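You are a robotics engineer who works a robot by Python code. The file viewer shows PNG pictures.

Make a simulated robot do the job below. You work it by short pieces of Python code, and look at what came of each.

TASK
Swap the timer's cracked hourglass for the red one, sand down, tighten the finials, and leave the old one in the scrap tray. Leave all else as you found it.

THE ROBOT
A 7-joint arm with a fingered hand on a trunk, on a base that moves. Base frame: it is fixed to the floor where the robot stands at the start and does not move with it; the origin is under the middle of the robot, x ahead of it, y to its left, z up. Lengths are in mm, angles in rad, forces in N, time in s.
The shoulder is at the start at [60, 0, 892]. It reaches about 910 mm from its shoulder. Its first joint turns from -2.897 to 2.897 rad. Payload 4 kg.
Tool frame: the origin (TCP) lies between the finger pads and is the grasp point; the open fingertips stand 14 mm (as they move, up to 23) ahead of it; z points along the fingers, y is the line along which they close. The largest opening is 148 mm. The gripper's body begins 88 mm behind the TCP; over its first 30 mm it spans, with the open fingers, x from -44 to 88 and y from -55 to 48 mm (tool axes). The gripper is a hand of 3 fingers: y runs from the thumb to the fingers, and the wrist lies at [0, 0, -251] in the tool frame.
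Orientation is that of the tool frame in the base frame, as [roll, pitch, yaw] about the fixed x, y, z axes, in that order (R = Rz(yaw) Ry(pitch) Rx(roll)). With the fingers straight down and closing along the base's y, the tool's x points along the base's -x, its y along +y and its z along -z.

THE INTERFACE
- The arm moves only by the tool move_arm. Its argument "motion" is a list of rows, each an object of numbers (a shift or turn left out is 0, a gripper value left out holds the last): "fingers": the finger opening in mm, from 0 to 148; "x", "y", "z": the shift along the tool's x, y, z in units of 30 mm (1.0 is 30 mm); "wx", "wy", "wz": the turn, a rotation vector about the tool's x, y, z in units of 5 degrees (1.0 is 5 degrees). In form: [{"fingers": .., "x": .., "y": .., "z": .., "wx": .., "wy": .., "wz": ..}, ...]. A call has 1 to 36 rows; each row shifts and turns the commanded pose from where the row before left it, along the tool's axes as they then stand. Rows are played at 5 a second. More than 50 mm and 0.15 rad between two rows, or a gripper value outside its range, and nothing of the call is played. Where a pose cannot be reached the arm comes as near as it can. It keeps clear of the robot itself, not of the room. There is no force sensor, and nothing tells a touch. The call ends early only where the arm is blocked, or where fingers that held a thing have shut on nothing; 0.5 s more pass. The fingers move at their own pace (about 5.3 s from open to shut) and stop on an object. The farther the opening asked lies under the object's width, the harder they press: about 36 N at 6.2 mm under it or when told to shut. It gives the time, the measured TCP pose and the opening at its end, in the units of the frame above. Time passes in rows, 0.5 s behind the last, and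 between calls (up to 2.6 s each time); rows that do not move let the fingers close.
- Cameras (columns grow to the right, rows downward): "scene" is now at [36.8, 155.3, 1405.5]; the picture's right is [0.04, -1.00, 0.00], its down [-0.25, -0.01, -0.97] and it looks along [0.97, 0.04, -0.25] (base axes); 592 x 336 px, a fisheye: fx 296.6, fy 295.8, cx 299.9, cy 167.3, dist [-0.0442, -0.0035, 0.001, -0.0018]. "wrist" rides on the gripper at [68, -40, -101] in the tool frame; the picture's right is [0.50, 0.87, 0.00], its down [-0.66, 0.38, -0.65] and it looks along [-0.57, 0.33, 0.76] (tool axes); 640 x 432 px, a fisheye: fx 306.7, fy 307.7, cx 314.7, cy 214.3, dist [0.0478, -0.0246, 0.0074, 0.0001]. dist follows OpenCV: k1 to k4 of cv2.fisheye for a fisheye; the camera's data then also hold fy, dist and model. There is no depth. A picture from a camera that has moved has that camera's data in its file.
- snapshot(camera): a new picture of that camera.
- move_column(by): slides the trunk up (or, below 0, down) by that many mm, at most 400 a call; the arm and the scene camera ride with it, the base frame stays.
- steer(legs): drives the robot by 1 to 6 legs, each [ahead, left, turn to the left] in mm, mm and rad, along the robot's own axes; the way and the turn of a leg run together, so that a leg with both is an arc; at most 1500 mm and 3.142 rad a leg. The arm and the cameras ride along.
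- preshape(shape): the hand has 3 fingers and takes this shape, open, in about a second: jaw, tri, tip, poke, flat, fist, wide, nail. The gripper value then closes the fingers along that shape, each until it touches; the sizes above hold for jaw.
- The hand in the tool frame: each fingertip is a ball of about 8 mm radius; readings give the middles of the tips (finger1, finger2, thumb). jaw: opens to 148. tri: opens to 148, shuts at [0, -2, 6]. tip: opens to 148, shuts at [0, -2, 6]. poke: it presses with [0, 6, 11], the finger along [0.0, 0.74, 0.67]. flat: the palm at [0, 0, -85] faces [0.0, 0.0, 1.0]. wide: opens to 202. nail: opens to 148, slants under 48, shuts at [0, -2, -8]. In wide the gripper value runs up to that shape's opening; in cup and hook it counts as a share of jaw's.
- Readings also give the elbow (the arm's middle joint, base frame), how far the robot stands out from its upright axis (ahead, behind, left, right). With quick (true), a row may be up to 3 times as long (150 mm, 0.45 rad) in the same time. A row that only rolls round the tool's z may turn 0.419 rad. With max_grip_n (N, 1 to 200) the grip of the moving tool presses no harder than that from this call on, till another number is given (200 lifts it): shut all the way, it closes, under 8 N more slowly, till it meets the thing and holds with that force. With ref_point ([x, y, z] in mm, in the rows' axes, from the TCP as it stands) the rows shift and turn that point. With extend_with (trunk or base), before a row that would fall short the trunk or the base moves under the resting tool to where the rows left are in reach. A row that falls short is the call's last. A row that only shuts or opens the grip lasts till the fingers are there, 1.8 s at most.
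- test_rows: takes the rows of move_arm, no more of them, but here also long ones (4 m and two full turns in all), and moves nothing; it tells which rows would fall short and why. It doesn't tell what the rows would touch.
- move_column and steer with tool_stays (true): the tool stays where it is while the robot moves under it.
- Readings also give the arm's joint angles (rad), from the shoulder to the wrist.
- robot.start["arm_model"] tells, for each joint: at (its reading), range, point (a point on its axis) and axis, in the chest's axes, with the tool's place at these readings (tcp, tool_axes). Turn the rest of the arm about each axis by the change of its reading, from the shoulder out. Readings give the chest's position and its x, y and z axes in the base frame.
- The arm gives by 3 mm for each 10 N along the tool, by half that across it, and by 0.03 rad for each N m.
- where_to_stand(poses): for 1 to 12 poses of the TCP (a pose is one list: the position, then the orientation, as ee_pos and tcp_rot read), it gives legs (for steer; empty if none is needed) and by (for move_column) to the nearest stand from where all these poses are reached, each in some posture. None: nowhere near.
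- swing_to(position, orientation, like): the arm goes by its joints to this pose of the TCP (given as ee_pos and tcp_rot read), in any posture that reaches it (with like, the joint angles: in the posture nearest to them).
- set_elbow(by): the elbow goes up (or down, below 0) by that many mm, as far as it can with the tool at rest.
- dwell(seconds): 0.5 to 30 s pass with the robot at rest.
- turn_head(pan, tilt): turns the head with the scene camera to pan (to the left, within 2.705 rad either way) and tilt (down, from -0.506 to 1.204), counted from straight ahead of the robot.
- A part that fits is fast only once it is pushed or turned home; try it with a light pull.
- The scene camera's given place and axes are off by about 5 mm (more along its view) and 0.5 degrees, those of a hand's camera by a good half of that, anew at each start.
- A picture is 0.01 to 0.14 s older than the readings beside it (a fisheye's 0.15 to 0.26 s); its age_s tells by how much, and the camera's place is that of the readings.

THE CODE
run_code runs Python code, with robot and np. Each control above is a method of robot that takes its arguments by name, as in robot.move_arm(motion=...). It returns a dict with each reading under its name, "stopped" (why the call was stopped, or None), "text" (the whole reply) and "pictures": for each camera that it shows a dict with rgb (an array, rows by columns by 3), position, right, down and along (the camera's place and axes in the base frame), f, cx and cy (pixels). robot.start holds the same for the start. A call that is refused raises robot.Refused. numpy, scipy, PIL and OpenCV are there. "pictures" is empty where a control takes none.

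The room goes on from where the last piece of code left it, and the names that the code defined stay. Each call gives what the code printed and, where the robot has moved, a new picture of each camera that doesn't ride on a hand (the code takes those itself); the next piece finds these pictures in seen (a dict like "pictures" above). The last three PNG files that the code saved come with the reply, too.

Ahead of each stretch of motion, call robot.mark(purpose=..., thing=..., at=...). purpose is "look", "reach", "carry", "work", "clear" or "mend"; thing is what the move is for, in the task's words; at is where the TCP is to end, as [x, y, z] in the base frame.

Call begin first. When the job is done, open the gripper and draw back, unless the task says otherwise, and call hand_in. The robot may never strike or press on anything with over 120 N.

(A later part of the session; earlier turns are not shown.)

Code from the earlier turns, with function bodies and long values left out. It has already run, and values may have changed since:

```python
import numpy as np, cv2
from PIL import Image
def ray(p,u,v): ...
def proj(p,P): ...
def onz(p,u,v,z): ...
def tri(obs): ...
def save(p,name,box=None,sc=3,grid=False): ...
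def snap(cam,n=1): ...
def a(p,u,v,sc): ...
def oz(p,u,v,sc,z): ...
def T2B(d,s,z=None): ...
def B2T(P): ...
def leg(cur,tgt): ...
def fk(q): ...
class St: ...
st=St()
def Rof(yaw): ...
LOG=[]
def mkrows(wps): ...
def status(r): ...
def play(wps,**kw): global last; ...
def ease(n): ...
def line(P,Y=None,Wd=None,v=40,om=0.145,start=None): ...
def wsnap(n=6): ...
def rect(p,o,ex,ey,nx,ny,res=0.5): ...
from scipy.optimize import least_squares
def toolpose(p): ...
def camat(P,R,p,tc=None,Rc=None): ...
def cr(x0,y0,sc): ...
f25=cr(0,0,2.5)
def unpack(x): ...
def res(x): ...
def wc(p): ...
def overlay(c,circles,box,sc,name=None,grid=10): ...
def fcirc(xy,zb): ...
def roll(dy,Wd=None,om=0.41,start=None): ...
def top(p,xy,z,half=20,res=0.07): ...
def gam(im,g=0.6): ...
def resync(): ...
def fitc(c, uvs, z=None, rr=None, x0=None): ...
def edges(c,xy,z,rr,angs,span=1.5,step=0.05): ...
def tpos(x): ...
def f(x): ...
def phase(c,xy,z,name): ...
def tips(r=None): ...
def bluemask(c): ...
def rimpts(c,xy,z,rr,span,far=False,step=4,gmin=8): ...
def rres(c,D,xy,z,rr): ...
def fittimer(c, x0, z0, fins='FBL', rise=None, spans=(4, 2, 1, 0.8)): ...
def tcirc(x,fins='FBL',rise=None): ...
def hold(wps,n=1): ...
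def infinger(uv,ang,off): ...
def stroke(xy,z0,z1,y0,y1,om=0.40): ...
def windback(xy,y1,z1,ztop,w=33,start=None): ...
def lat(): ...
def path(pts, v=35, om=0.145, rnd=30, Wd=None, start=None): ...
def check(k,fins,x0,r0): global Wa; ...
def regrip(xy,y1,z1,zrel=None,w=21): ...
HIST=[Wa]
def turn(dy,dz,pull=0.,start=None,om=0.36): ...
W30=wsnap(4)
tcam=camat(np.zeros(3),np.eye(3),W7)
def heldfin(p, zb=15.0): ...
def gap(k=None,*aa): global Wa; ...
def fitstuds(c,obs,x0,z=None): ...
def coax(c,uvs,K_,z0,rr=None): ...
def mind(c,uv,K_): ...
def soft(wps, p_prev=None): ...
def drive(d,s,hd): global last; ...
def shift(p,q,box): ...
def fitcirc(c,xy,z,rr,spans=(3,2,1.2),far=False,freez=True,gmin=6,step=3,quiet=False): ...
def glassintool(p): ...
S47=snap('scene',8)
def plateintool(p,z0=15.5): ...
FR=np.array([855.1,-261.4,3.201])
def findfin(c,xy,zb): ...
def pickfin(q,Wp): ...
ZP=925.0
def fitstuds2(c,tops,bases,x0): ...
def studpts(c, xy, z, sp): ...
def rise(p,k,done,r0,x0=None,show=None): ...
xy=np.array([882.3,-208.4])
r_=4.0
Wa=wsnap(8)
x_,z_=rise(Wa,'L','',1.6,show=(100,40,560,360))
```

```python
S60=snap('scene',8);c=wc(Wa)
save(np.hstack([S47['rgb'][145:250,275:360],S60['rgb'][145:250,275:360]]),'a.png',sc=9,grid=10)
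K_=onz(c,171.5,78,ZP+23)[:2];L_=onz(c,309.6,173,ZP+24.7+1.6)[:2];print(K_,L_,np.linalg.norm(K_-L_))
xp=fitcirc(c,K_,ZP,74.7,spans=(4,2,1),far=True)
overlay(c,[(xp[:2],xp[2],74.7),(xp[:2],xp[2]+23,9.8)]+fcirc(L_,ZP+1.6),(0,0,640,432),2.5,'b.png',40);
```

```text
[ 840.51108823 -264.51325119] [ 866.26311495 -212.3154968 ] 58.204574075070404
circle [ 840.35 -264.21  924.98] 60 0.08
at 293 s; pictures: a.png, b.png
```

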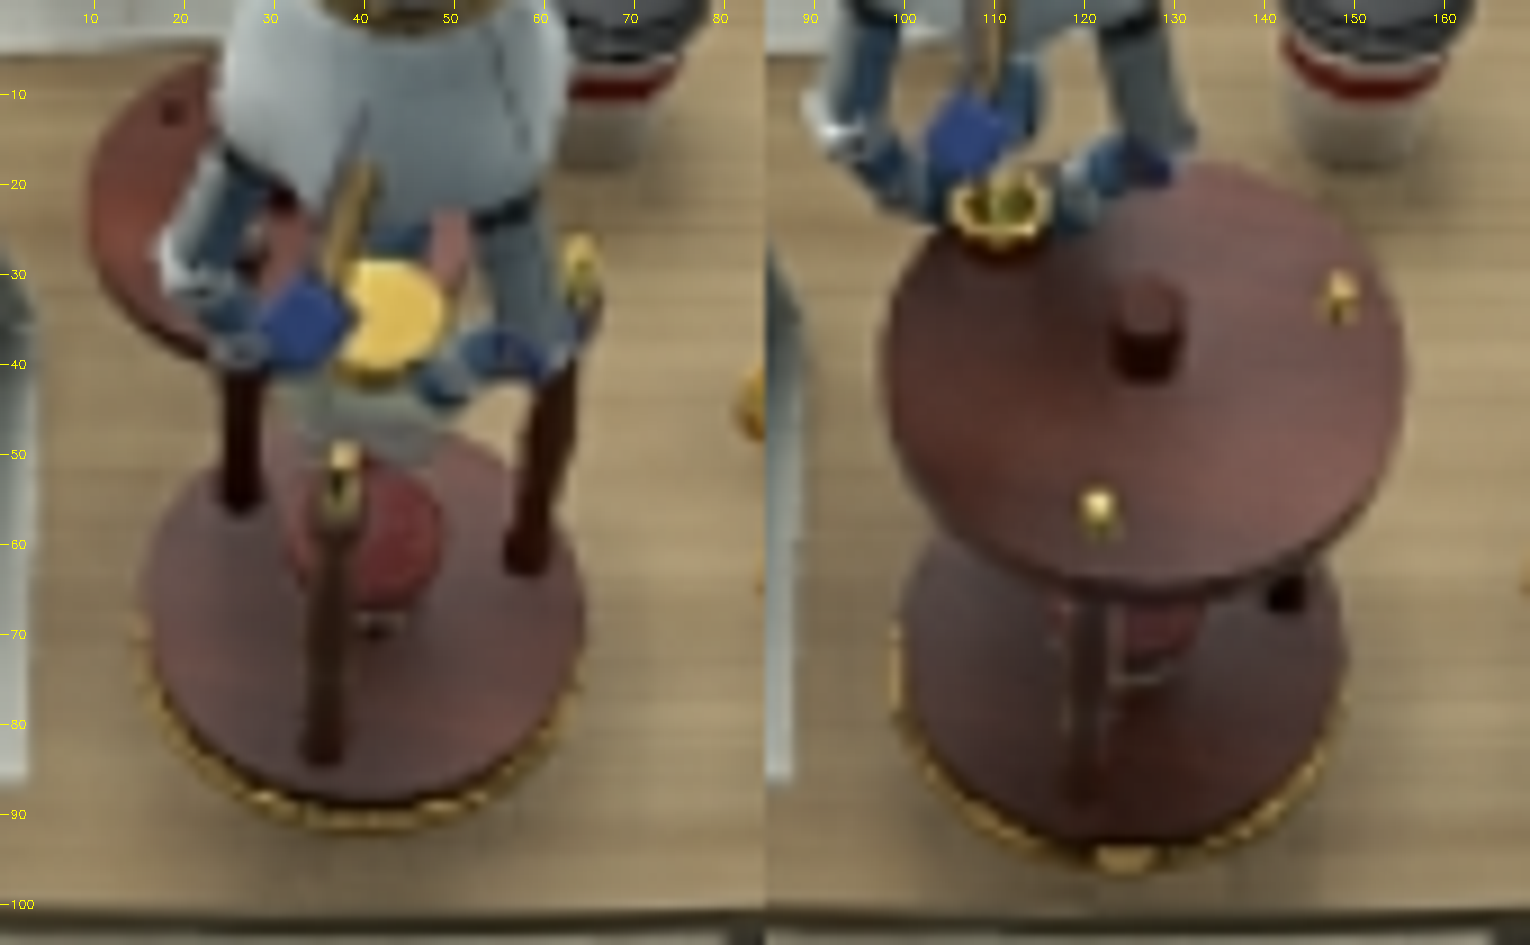

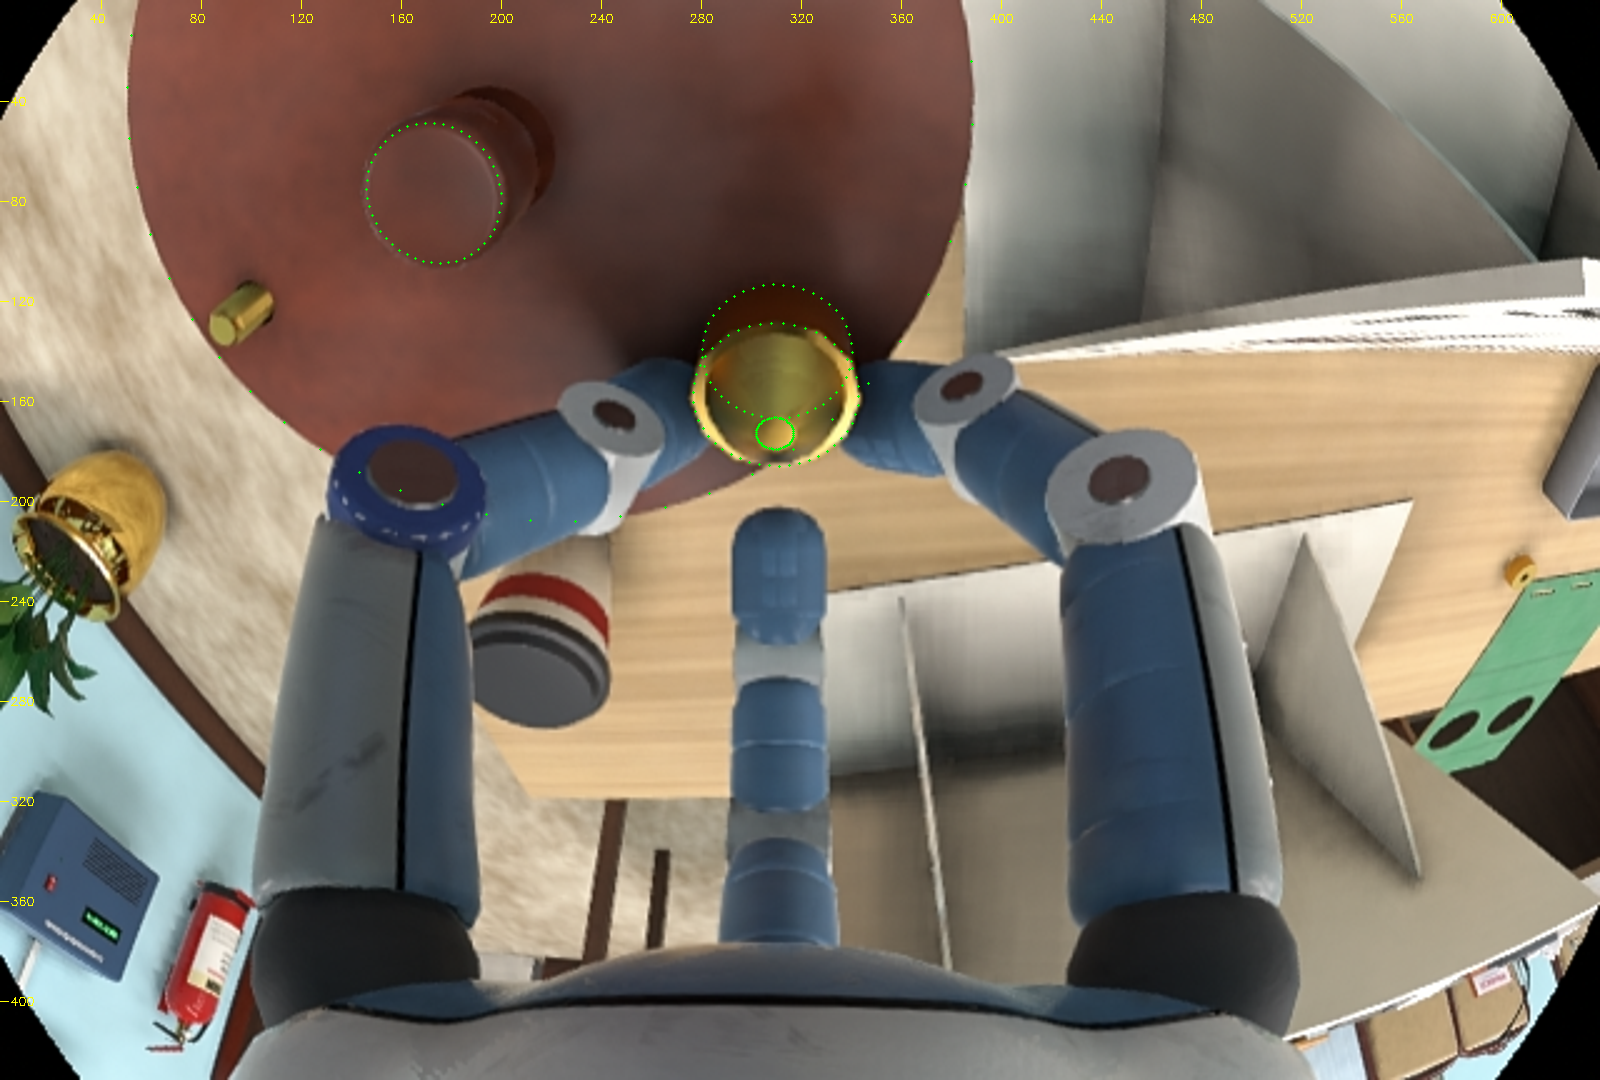

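```python
xs=fitstuds(c,{'B':f25((224,328))[0],'L':proj(c,np.r_[L_,936.2])},FR,936.2)
FR=np.array([840.4,-264.2,3.202]);SX=tpos(FR)
xy=L_+[0.3,0.0]
robot.mark(purpose='mend',thing='left rear finial',at=[*xy.tolist(),943.5])
p0=st.p.copy();y0=st.yaw
wp=[(p0,y0,36),(p0+[-1,-0.3,5],y0,None),(p0+[-5,-1.4,10],y0,None),(p0+[-11,-3,11],y0+0.06,None),(np.r_[xy,953],y0+0.2,33)]
wp+=windback(xy,2.2,943.8,953,start=wp[-1][:2])[1:]+[(np.r_[xy,943.8],2.2,20)]
play(wp) if False else None
wp=[(p0,y0,36),(p0+[-1,-0.3,5],y0,None),(p0+[-5,-1.4,10],y0,None),(p0+[-11,-3,11],y0+0.06,None),(np.r_[xy,953],y0+0.2,33)]
ya,yb=y0+0.2,2.2-0.215;n=int(np.ceil((yb-ya)/0.36))
wp+=[(np.r_[xy,953],ya+(yb-ya)*(i+1)/n,None) for i in range(n)]+[(np.r_[xy,948],2.13,None),(np.r_[xy,943.8],2.2,None),(np.r_[xy,943.8],2.2,20)]
play(wp);tips()
Wa=wsnap(8);x_,z_=rise(Wa,'L','',1.7,show=(100,40,560,360));heldfin(Wa,16.5);
```

```text
studs [ 840.327 -263.902    3.202] [-1.1  0.2  0.7  0.1]
t 297.2 cmd [ 866.6 -212.3  943.8] 2.2 err [-2.  -0.1  0.3] fkerr [-1.7  0.5  0.6] rot [-0.004 -0.001  0.002] [-0.005 -0.     0.003] w 25.1 q7 -2.557 chest [444.1, -516.7, 1091.9] stop None
   tips [[16.1, 8.4, 5.1], [-16.2, 9.1, 5.2], [0.3, -19.4, 5.5]] ctr [-0.3 -0.7] R 18.7 lat [-0.8, 0.2, 0.3]
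   frame [ 838.555 -263.413    3.238] plate [ 839.7 -262.5  925.4] RISE -2.21 28 [27, 0, 15] TCP over plate 18.7 axis-TCP [-2.8  1.6]
   finial in tool [-1. -1.] side -1.4 toward cam -0.4 world [0.2 1.4] 38
at 297 s; pictures: scene, b.png
```

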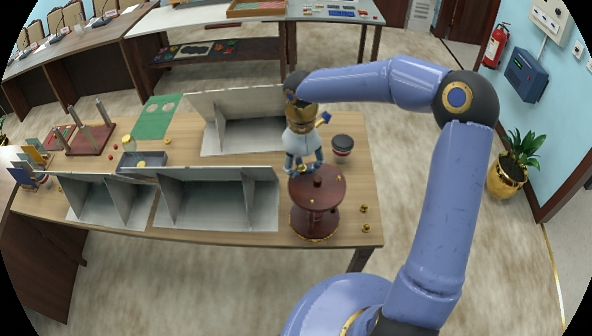

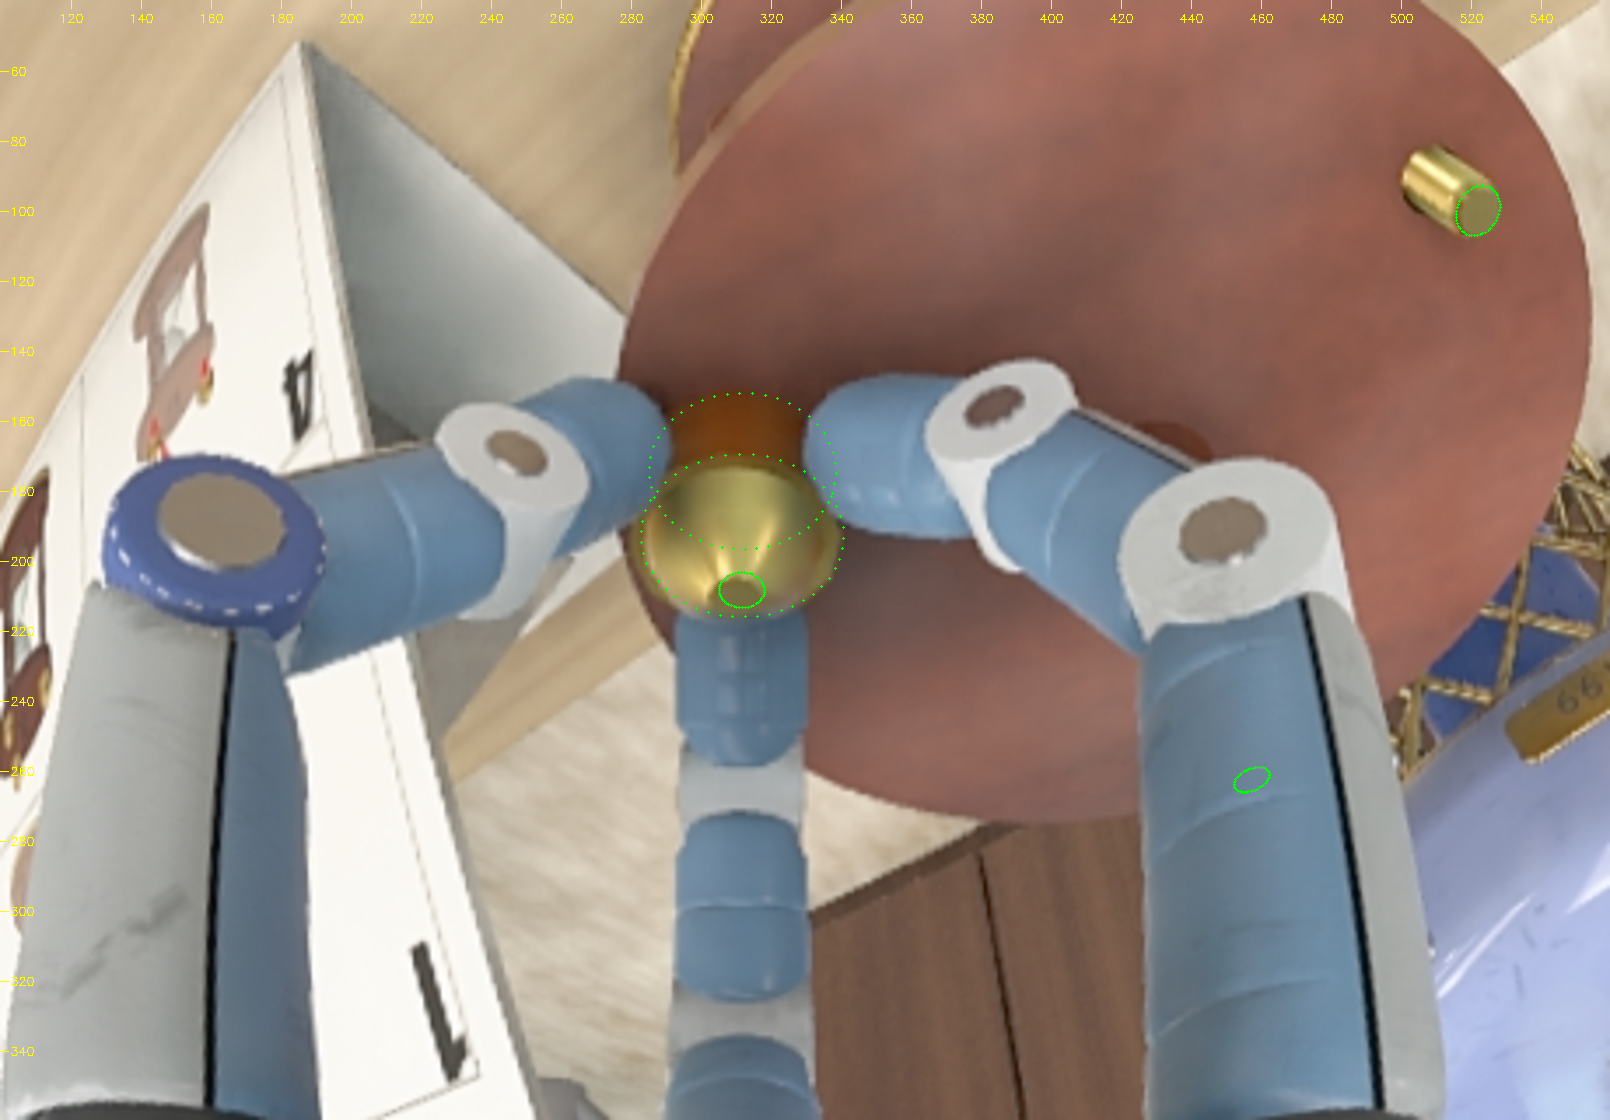

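```python
def handphase(p,zb):
    c=dict(tcam);c['rgb']=p['rgb'];q=heldfin(p,zb);m=bluemask(c);E=[]
    for z,an in ((zb-14.8,np.arange(0,360,2.)),(zb,np.arange(-75,15,2.))):
        e=edges(c,q,z,12.8,np.radians(an),span=0.9);e=e[(e[:,2]>4)&(~m[e[:,4].round().astype(int),e[:,3].round().astype(int)])];E.append(e)
    A=lambda t,j:np.stack([t*0+(j==0),np.cos(t)*(j==0),np.sin(t)*(j==0),np.cos(2*t)*(j==0),np.sin(2*t)*(j==0),t*0+(j==1),np.sin(t+0.52)*(j==1),np.cos(12*t),np.sin(12*t)],1)
    AA=np.vstack([A(E[j][:,0],j) for j in (0,1)]);b=np.r_[E[0][:,1],E[1][:,1]]
    k=least_squares(lambda k:AA@k-b,[12.8,0,0,0,0,12.8,0,0,0],loss='cauchy',f_scale=0.1).x
    ph=np.degrees(np.arctan2(k[8],k[7]))/12%30
    rel=(np.degrees(st.yaw+np.pi-FR[2])-ph)%30
    print('   corner in hand',ph.round(1),'amp',np.hypot(k[7],k[8]).round(2),'corner vs frame',rel.round(1));return ph
robot.mark(purpose='work',thing='left rear finial',at=[866.8,-211.5,942.5])
handphase(Wa,16.5)
xy=np.array([866.9,-211.5])
for ye in (0.57,-1.53,-3.62):
    play(turn(ye-st.yaw,-0.38,start=(np.r_[xy,st.p[2]],st.yaw),om=0.26));tips()
    Wa=wsnap(6);HIST.append(Wa);handphase(Wa,16.5)
    if abs(lat()).max()>2.5: break
x_,z_=rise(Wa,'L','',0.7,show=(100,40,560,360))
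```

```text
finial in tool [-1. -1.] side -1.4 toward cam -0.4 world [0.2 1.4] 38
   corner in hand 24.6 amp 0.19 corner vs frame 8.0
t 299.2 cmd [ 866.9 -211.5  943.4] 0.57 err [-1.1  0.5 -0.3] fkerr [-1.   1.4  0.6] rot [0.003 0.001 0.001] [0.003 0.001 0.   ] w 25.6 q7 -1.152 chest [443.8, -516.8, 1091.9] stop None
   tips [[16.1, 8.4, 5.1], [-15.0, 10.1, 4.6], [0.0, -18.0, 4.9]] ctr [0.  0.1] R 18.1 lat [-0.8, -1.2, -0.0]
   finial in tool [-0.2 -0.5] side -0.5 toward cam 0.1 world [ 0.4 -0.3] 46
   corner in hand 20.4 amp 0.13 corner vs frame 8.8
t 301.6 cmd [ 866.9 -211.5  943. ] -1.53 err [-1.3 -0.4  0.2] fkerr [0.2 0.8 0.7] rot [0.001 0.    0.003] [ 0.003 -0.001  0.004] w 25.1 q7 0.686 chest [444.1, -516.7, 1091.9] stop None
   tips [[15.4, 8.7, 5.0], [-15.7, 7.7, 4.9], [0.6, -18.7, 4.6]] ctr [ 0.1 -0.8] R 18.0 lat [-0.2, 1.2, 0.6]
   finial in tool [-0.9 -1.8] side -2.0 toward cam 0.1 world [-1.8 -1. ] 41
   corner in hand 25.1 amp 0.08 corner vs frame 3.8
t 303.8 cmd [ 866.9 -211.5  942.7] -3.62 err [-2.6  0.4 -0.5] fkerr [-1.7 -0.8 -0. ] rot [-0.003  0.005  0.001] [-0.003  0.005  0.002] w 25.3 q7 2.555 chest [443.9, -516.9, 1092.3] stop None
   tips [[15.4, 8.7, 5.0], [-14.3, 9.2, 5.3], [0.6, -18.7, 4.6]] ctr [ 0.4 -0.9] R 17.8 lat [-0.2, -0.8, 0.6]
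   finial in tool [-0.7 -0.8] side -1.0 toward cam -0.2 world [-0.3  1. ] 35
   corner in hand 20.9 amp 0.22 corner vs frame 8.2
   frame [ 836.653 -261.615    3.176] plate [ 837.2 -260.8  925.5] RISE -0.83 33 [20, 12, 16] TCP over plate 17.0 axis-TCP [-1.6  1.2]
at 304 s; pictures: scene, b.png
```

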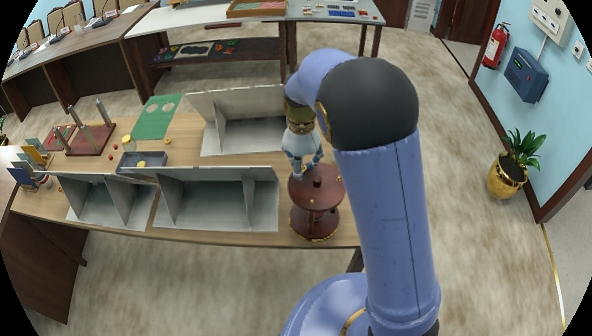

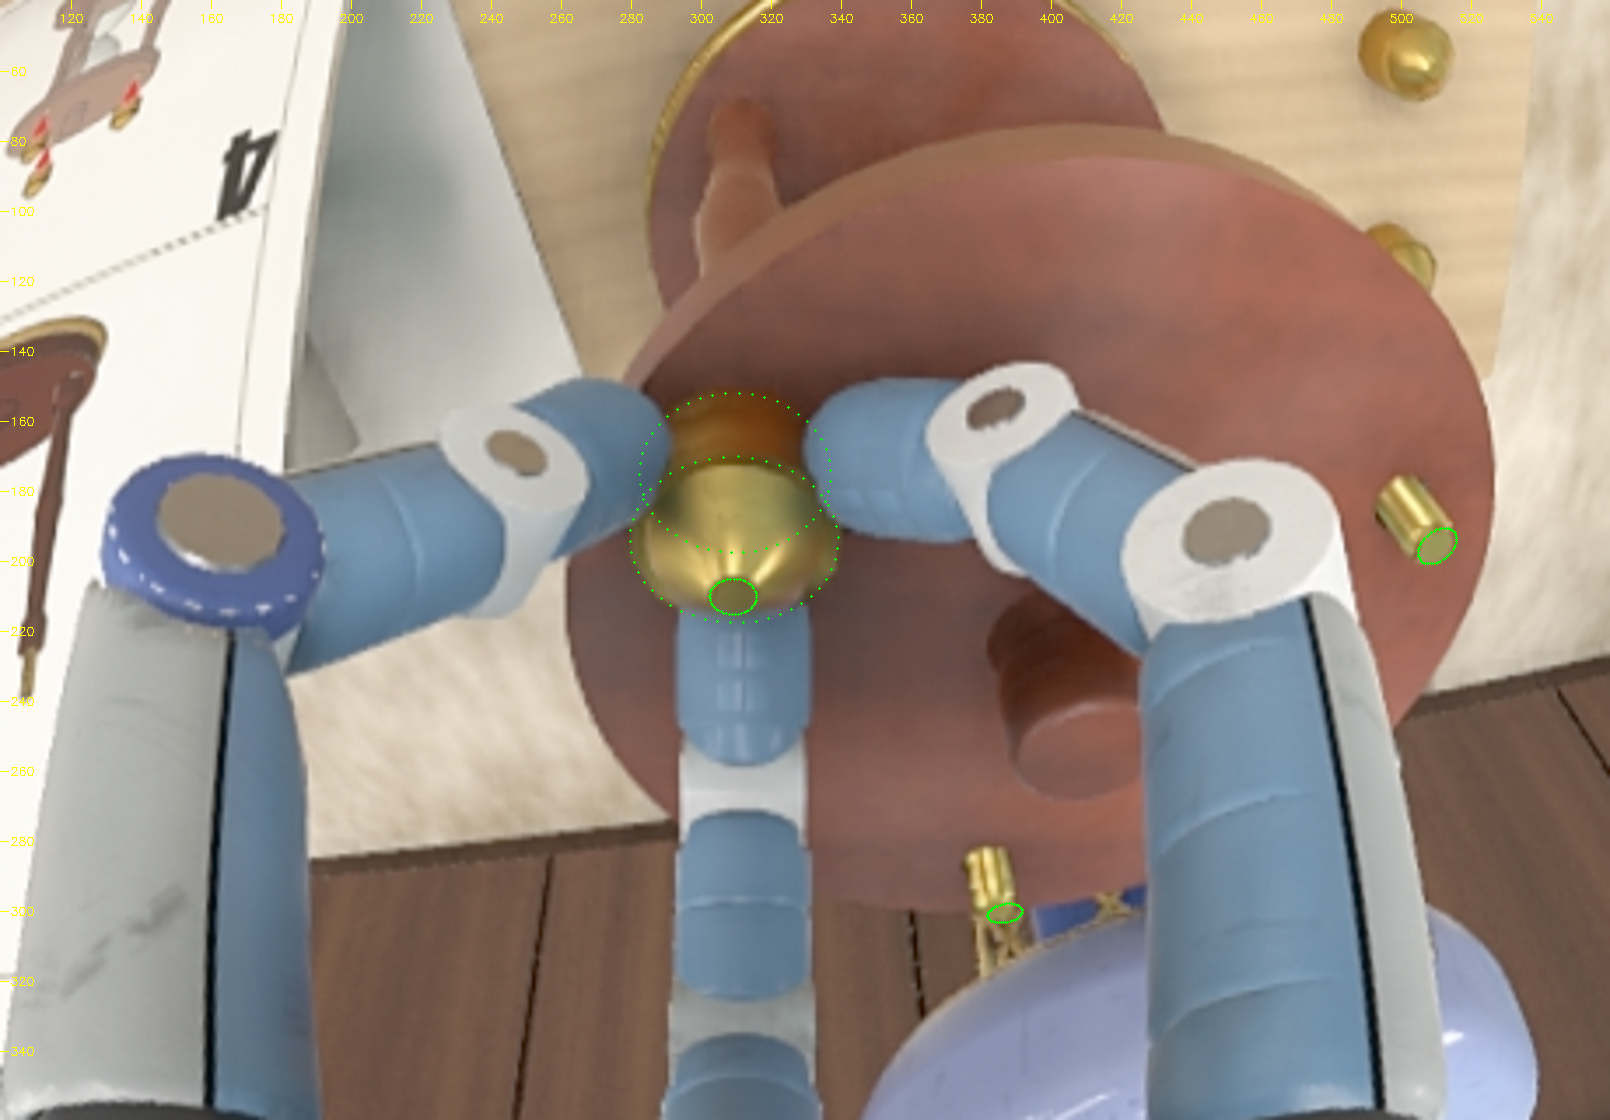

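```python
def risem(p,k,tip,tops,tipsd={}):
    c=wc(p);xp=fitcirc(c,FR[:2],ZP,74.7,spans=(5,2,1),far=True,quiet=True);z=xp[2]
    def f(x):
        t=tpos(x);return np.concatenate([proj(c,np.r_[t[k],z+24.7+x[3]])-tip]+[proj(c,np.r_[t[j],z+11.1])-uv for j,uv in tops.items()]+[proj(c,np.r_[t[j],z+24.7])-uv for j,uv in tipsd.items()])
    s_=least_squares(f,np.r_[FR,0.5]);print('frame+rise',s_.x.round(3),s_.fun.round(1),'plate',xp.round(1))
def crops(p,cs,h=14,sc=14,name='a.png',g=.7):
    ims=[]
    for u,v in cs:
        u,v=int(u),int(v);save(gam(p['rgb'],g),'tmp_.bmp',(u-h,v-h,u+h,v+h),sc,5);ims.append(np.array(Image.open('tmp_.bmp')))
    Image.fromarray(np.hstack(ims)).save(name)
crops(Wa,[(309,210),(383,294),(508,192)])
crops(W30,[(318,173),(395,262),(498,154)],name='b.png')
```

```text
at 304 s; pictures: a.png, b.png
```

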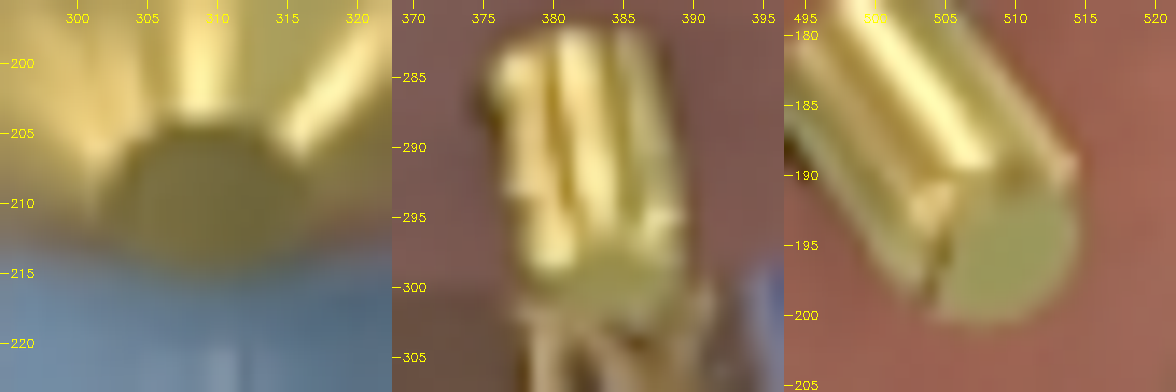

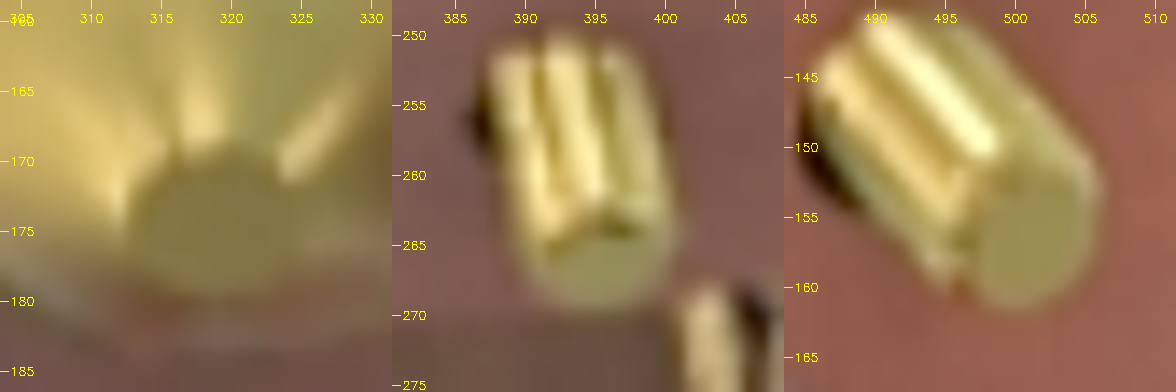

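```python
import inspect
print(st.p, st.yaw, st.w, FR)
try:
    print(risem(Wa,'L',(309.2,210.0),{'F':(384.0,299.6),'B':(509.5,195.6)}))
except Exception as e: print(e)
```

```text
[ 866.9  -211.5   942.66] -3.6200000000000006 20 [ 840.4   -264.2      3.202]
frame+rise [ 837.73  -260.851    3.153    1.684] [-0.4 -0.  -0.1  0.2  0.7  0.2] plate [ 837.  -260.9  925.6]
None
at 304 s; pictures: none, as the robot has not moved
```

```python
W=wsnap(8); save(W,'w.png',None,2,False) if False else None
FRs=FR.copy(); FR=np.array([853.7,-261.5,3.2]); risem(W30,'L',(318.5,174.0),{'F':(395.8,266.8),'B':(501.0,156.6)}); FR=FRs
save(W,'w.png',sc=2)
print(lat()); handphase(W,14.5)
```

```text
frame+rise [ 854.425 -261.839    3.206    0.528] [-0.2  0.  -0.   0.1  0.3  0.1] plate [ 853.8 -261.5  925.4]
[-0.16557899 -0.81743371  0.6       ]
   finial in tool [-1.2 -0.8] side -1.3 toward cam -0.7 world [-0.7  1.3] 25
   corner in hand 5.7 amp 0.06 corner vs frame 23.4
at 304 s; pictures: w.png
```

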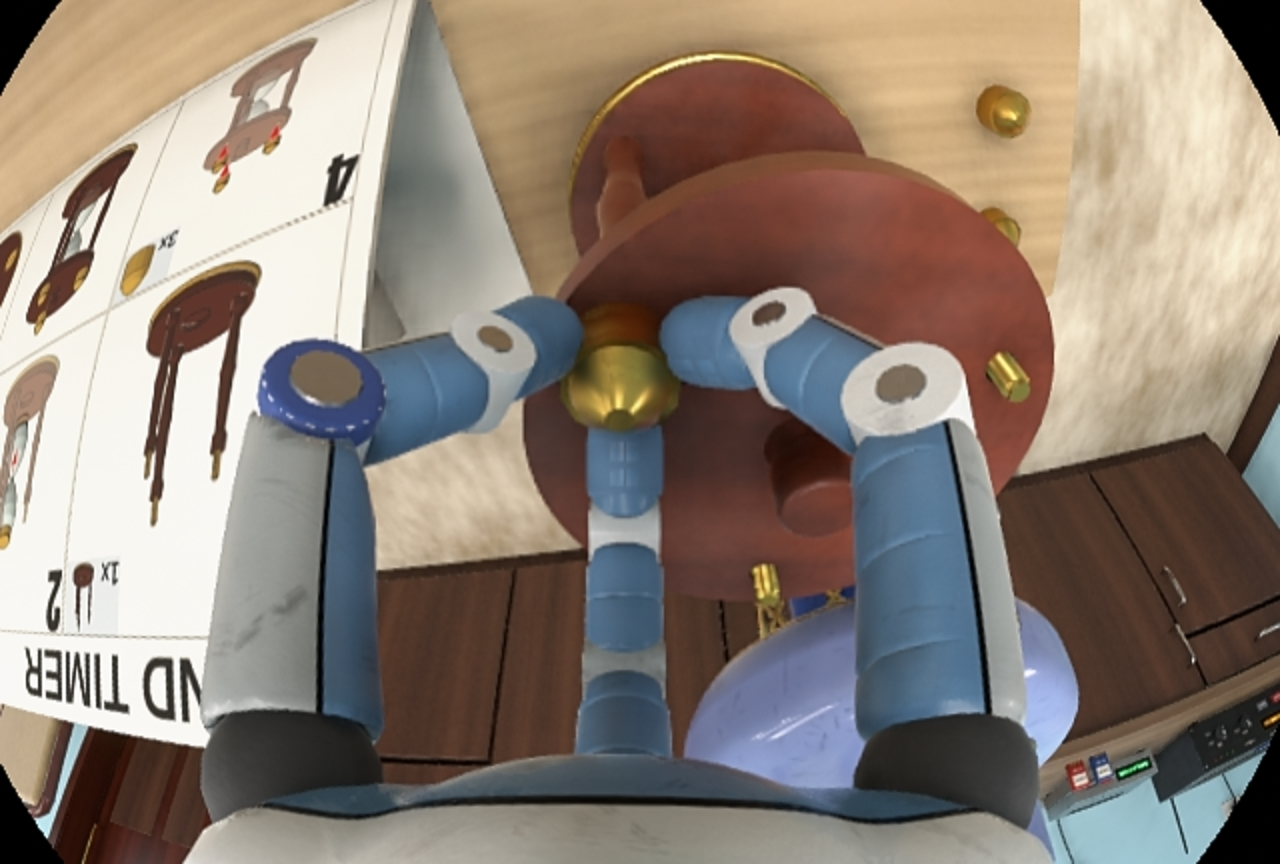

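```python
crops(W,[(309,209),(382,288),(506,192)])
c=wc(W); xp=fitcirc(c,FR[:2],ZP,74.7,spans=(5,2,1),far=True); print(xp, toolpose(W)[0])
```

```text
circle [ 837.05 -260.87  925.62] 56 0.11
[ 837.04686994 -260.87387165  925.62330613] [ 865.4589036  -211.62960455  942.50177307]
at 304 s; pictures: a.png
```

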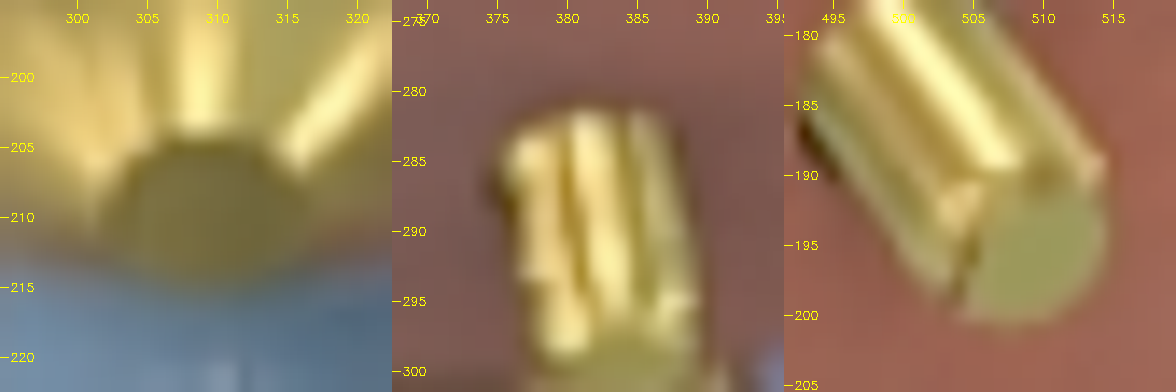

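```python
ct=dict(tcam); ct['rgb']=W['rgb']
print(last['fingertips'])
def inplane(uv,az,off):
    a=np.radians(az);e=np.array([np.cos(a),np.sin(a),0]);n=np.array([-np.sin(a),np.cos(a),0])
    o=np.array(ct['position']);d=ray(ct,*uv) if ray.__code__.co_argcount==3 else ray(ct,uv)
    d=np.array(d).reshape(-1)[-3:]
    off=off*np.sign(o@n)
    t=(off-o@n)/(d@n);P=o+t*d;return np.array([P@e,P[2]]).round(1)
save(gam(W['rgb'],.7),'a.png',(320,130,500,250),6,10)
save(gam(W['rgb'],.7),'b.png',(120,130,300,250),6,10)
for off in (8,9,10): print(off,inplane((384.3,156.3),30,off),inplane((451,191.5),30,off+1),inplane((246,168.7),-90,off),inplane((162.5,188.5),-90,off+1))
```

```text
[[15.4, 8.7, 5.0], [-14.3, 9.2, 5.3], [0.6, -18.7, 4.6]]
8 [34.5 -7.6] [ 48.8 -39.1] [ 30.9 -13.1] [ 51.6 -39.4]
9 [34.6 -9.2] [ 48.7 -40.2] [ 31.  -14.6] [ 51.3 -40.5]
10 [ 34.7 -10.8] [ 48.5 -41.2] [ 31.2 -16. ] [ 51.1 -41.5]
at 304 s; pictures: a.png, b.png
```

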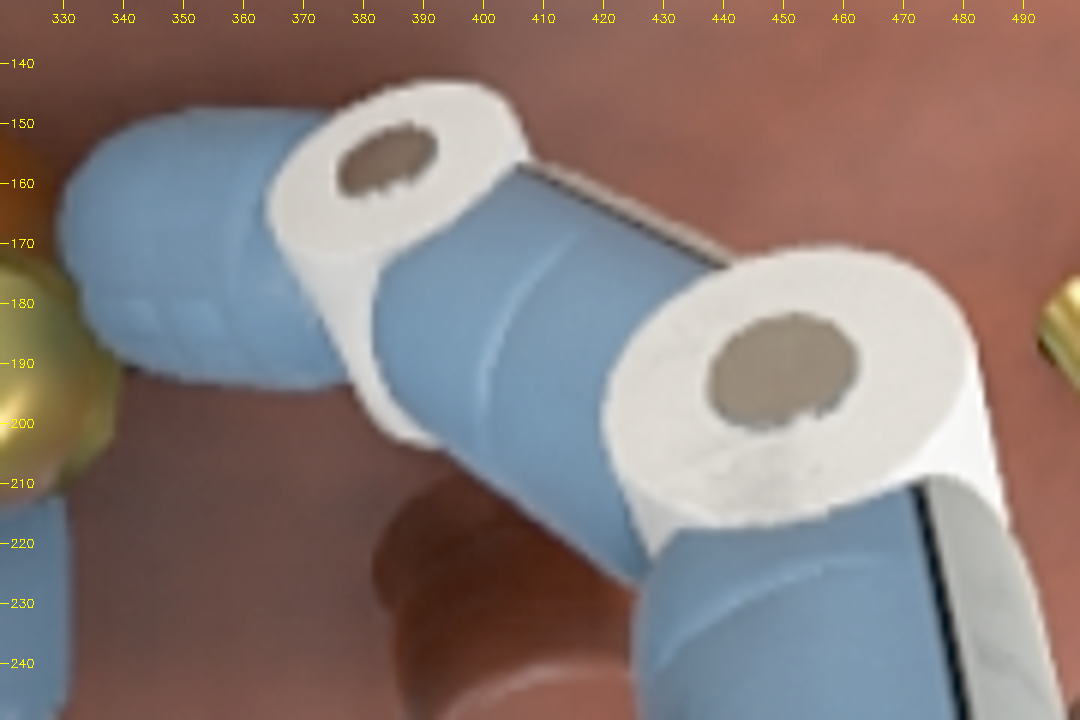

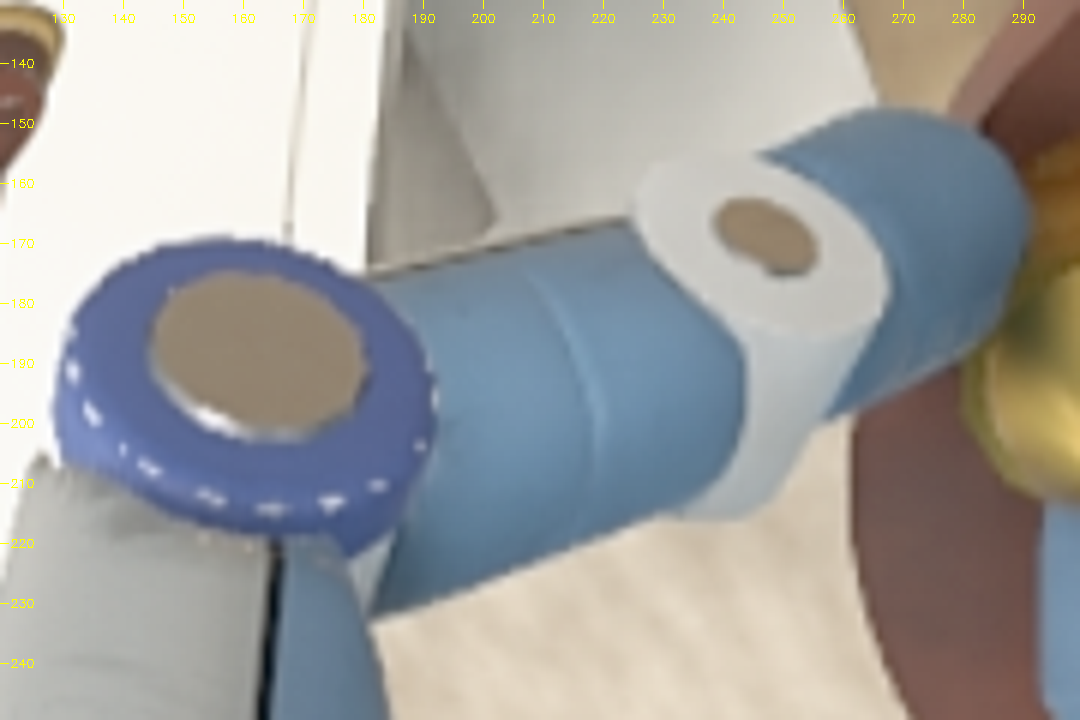

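```python
FR=np.array([837.3,-260.9,3.153]); SX=tpos(FR); print(SX)
xy=np.array([866.9,-210.3])
robot.mark(purpose='work',thing='finial',at=[866.9,-210.3,943.0])
play(regrip(xy,2.61,943.2,943.2,w=20),max_grip_n=7); tips(); print(lat())
Wb=wsnap(6); handphase(Wb,16.5)
save(gam(Wb['rgb'],.8),'a.png',sc=2)
print(toolpose(Wb)[0]); xp=fitcirc(wc(Wb),FR[:2],ZP,74.7,spans=(5,2,1),far=True)
```

```text
{'F': array([ 779.30377366, -261.56161174]), 'B': array([ 866.87108575, -310.79539946]), 'L': array([ 865.72514059, -210.34298879])}
t 309.9 cmd [ 866.9 -210.3  943.2] 2.61 err [-0.4 -0.6 -0.5] fkerr [-1.3 -1.2  0.2] rot [-0.001  0.001  0.002] [-0.001  0.002 -0.001] w 25.5 q7 -2.93 chest [443.3, -517.4, 1093.2] stop None
   tips [[15.8, 9.8, 4.9], [-17.1, 8.8, 4.2], [0.0, -17.1, 3.8]] ctr [-0.4  1.2] R 18.3 lat [0.6, 0.9, -0.0]
[ 0.58704896  0.92897645 -0.        ]
   finial in tool [-1.   0.7] side 0.1 toward cam -1.2 world [-1.2 -0.1] 42
   corner in hand 17.9 amp 0.16 corner vs frame 11.0
[ 866.33469132 -210.88797901  943.10245658]
circle [ 839.69 -262.62  925.76] 59 0.08
at 310 s; pictures: scene, a.png
```

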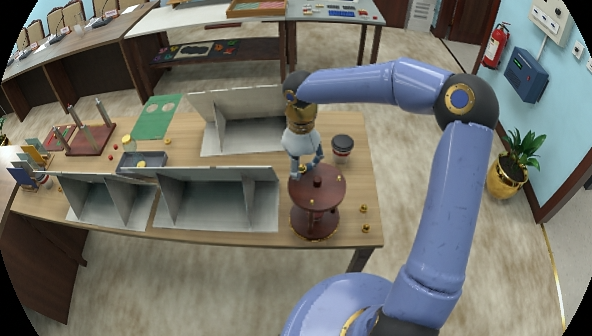

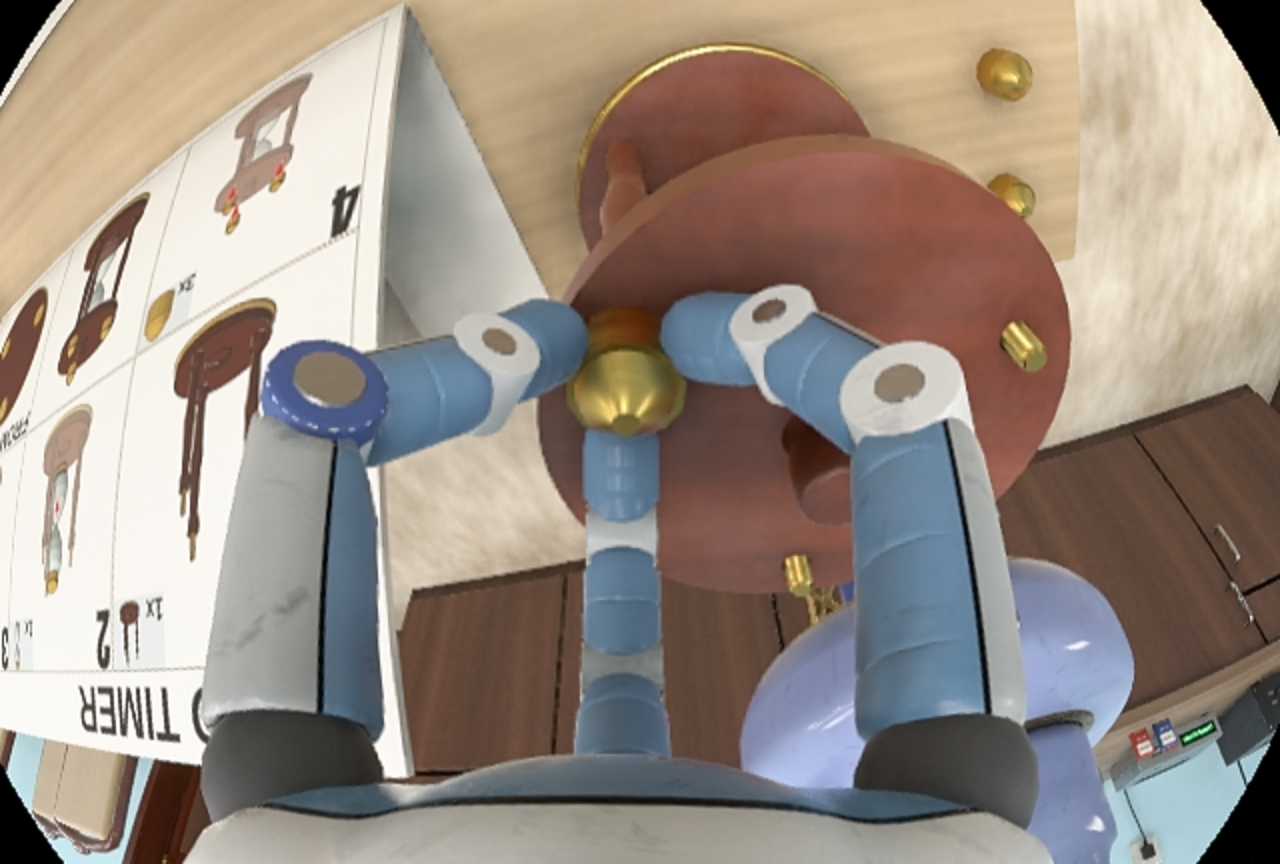

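```python
crops(Wb,[(312,211),(400,292),(516,178)])
```

```text
at 310 s; pictures: a.png
```

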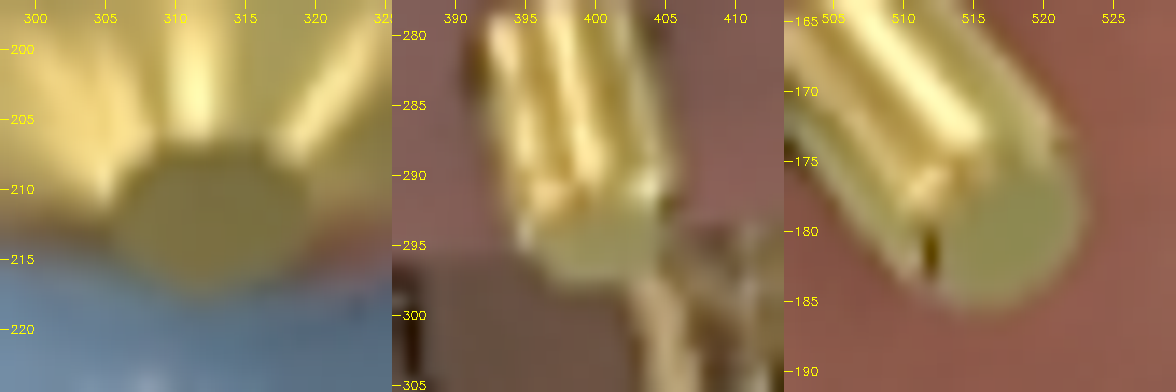

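```python
FR=np.array([839.7,-262.6,3.19])
risem(Wb,'L',(312.4,212.0),{'F':(400.2,294.5),'B':(517.6,179.8)})
risem(Wb,'L',(312.4,211.5),{'F':(400.2,294.5),'B':(517.6,179.8)})
print(HIST if len(str(HIST))<3000 else (type(HIST),len(HIST)))
for p_,y_,r_ in LOG[-22:]: print(round(r_['time'],1) if 'time' in r_ else '',p_.round(1),round(y_,2),r_['width'],r_['stopped'])
```

```text
frame+rise [ 840.483 -262.679    3.2      2.716] [-0.4 -0.  -0.   0.4  0.7  0.1] plate [ 839.7 -262.6  925.8]
frame+rise [ 840.483 -262.678    3.2      2.412] [-0.4 -0.  -0.   0.4  0.7  0.1] plate [ 839.7 -262.6  925.8]
(<class 'list'>, 18)
 [ 852.8 -259.5  913.7] -0.48 38.8 None
 [ 855.2 -260.1  913.7] -0.48 50.6 None
 [1017.6 -180.3  800. ] -0.48 34.2 None
 [1019.1 -179.9  769.8] -0.48 20.4 None
 [ 855.3 -260.8  972. ] -0.49 20.4 None
 [ 856.2 -260.8  960.2] -0.48 20.4 None
 [ 856.4 -260.8  940.5] -0.48 20.4 None
 [ 856.4 -260.8  941.1] -0.48 38.0 None
 [ 986.8 -380.5  782. ] 1.35 34.6 None
 [ 988.3 -378.9  754.3] 1.35 23.9 None
 [ 881.7 -209.8  968. ] 2.7 23.9 None
 [ 882.9 -208.3  943.8] 2.7 23.1 None
 [ 882.6 -208.5  942.6] -3.8 23.9 None
 [ 882.3 -208.4  944.2] 2.7 23.9 None
 [ 882.3 -208.4  942.9] -3.8 23.4 None
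 [ 882.3 -208.4  942.9] 2.7 24.5 None
 [ 882.3 -208.4  941.6] -3.8 21.3 stopped in row 10: the held thing left the tool; the commanded pose is now the measured one
 [ 866.6 -212.3  943.8] 2.2 25.1 None
 [ 866.9 -211.5  943.4] 0.57 25.6 None
 [ 866.9 -211.5  943. ] -1.53 25.1 None
 [ 866.9 -211.5  942.7] -3.62 25.3 None
 [ 866.9 -210.3  943.2] 2.61 25.5 None
at 310 s; pictures: none, as the robot has not moved
```

```python
FR=np.array([840.1,-262.7,3.2]); SX=tpos(FR); print(SX)
play(turn(-np.radians(165),-0.4,om=0.33),max_grip_n=7); tips()
Wc=wsnap(6); handphase(Wc,16.5)
save(gam(Wc['rgb'],.8),'a.png',sc=2)
print(toolpose(Wc)[0]); xp=fitcirc(wc(Wc),FR[:2],ZP,74.7,spans=(5,2,1),far=True)
```

```text
{'F': array([ 782.198903  , -266.08570032]), 'B': array([ 871.98265098, -311.15097075]), 'L': array([ 866.11844601, -210.86332893])}
t 312.5 cmd [ 866.9 -210.3  942.8] -0.27 err [-0.1  0.2  1.2] fkerr [-1.7 -0.1  1.5] rot [-0.     0.001 -0.002] [ 0.001  0.    -0.   ] w 26.2 q7 -0.433 chest [443.4, -517.4, 1093.3] stop None
   tips [[15.5, 9.9, 5.4], [-15.7, 7.9, 4.9], [0.2, -19.3, 5.6]] ctr [ 0.5 -0.9] R 18.4 lat [0.8, 1.0, 0.2]
   finial in tool [ 0.2 -1.6] side -1.3 toward cam 1.0 world [-0.6 -1.5] 46
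   corner in hand 12.6 amp 0.15 corner vs frame 28.6
[ 866.28740526 -210.27299486  943.69086132]
circle [ 838.88 -262.56  926.31] 66 0.09
at 312 s; pictures: scene, a.png
```

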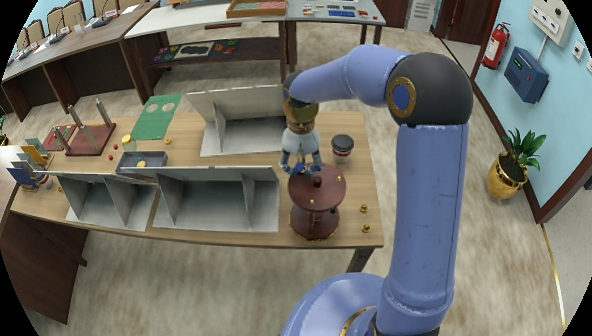

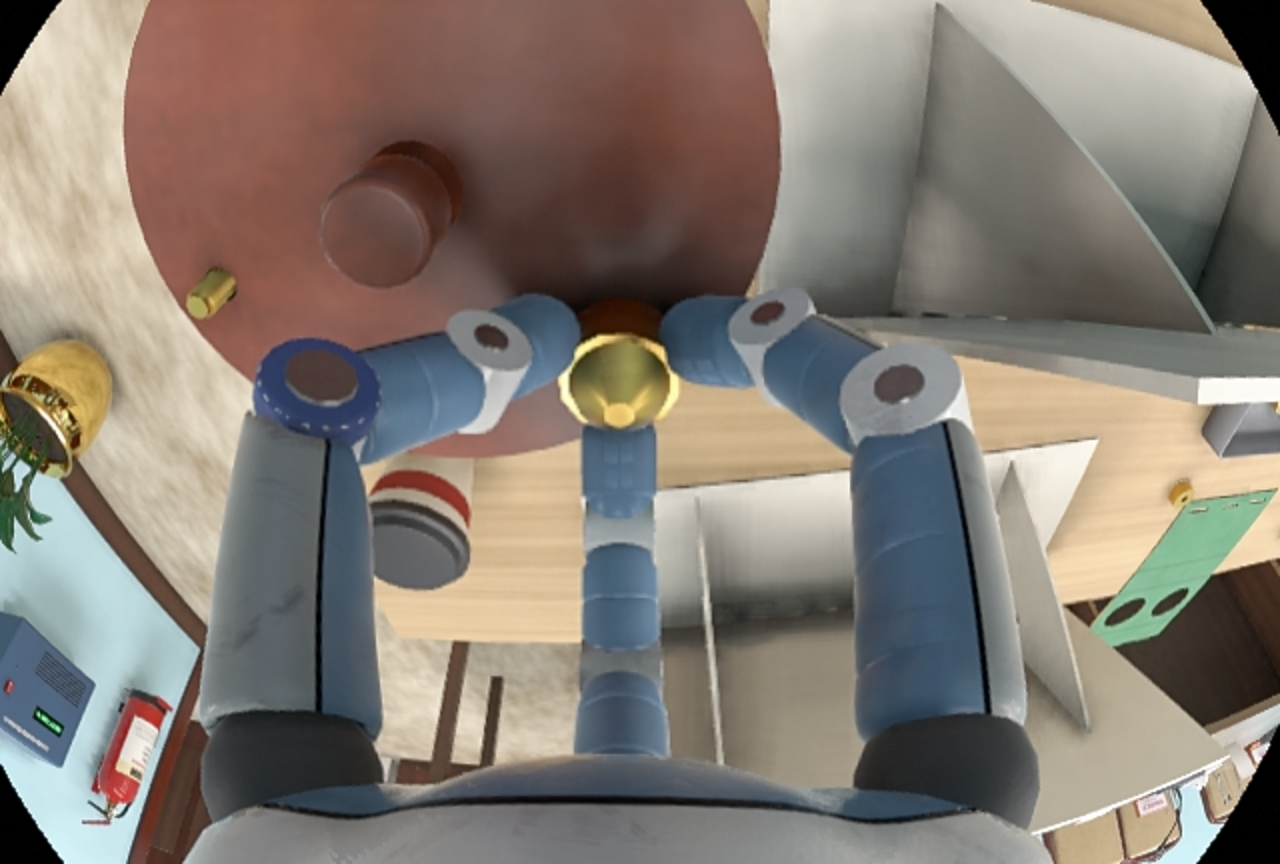

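```python
play(turn(-np.radians(75),-0.3,om=0.26),max_grip_n=7); tips()
Wd_=wsnap(6); handphase(Wd_,16.5)
save(gam(Wd_['rgb'],.8),'a.png',sc=2)
print(toolpose(Wd_)[0]); xp=fitcirc(wc(Wd_),FR[:2],ZP,74.7,spans=(5,2,1),far=True)
rise(Wd_,'L',[],1.0)
```

```text
t 314.3 cmd [ 866.9 -210.3  942.5] -1.579 err [-0.1 -1.  -0.8] fkerr [-1.  -1.1  0.4] rot [ 0.     0.003 -0.01 ] [ 0.     0.001 -0.009] w 27.0 q7 0.728 chest [443.3, -517.5, 1093.3] stop None
   tips [[14.9, 8.1, 4.8], [-17.4, 7.9, 5.0], [-0.7, -19.6, 4.3]] ctr [-1.2 -1.1] R 18.5 lat [-0.4, 1.9, -0.7]
   finial in tool [-0.8 -1.3] side -1.5 toward cam -0.1 world [-1.3 -0.8] 38
   corner in hand 11.7 amp 0.18 corner vs frame 14.5
[ 866.52762848 -211.00323507  942.3592159 ]
circle [ 839.   -263.08  925.73] 61 0.09
   frame [ 838.796 -262.983    3.197] plate [ 839.  -263.1  925.7] RISE 0.66 42 [22, 15, 15] TCP over plate 16.6 axis-TCP [-1.5 -0.2]
at 314 s; pictures: scene, a.png
```

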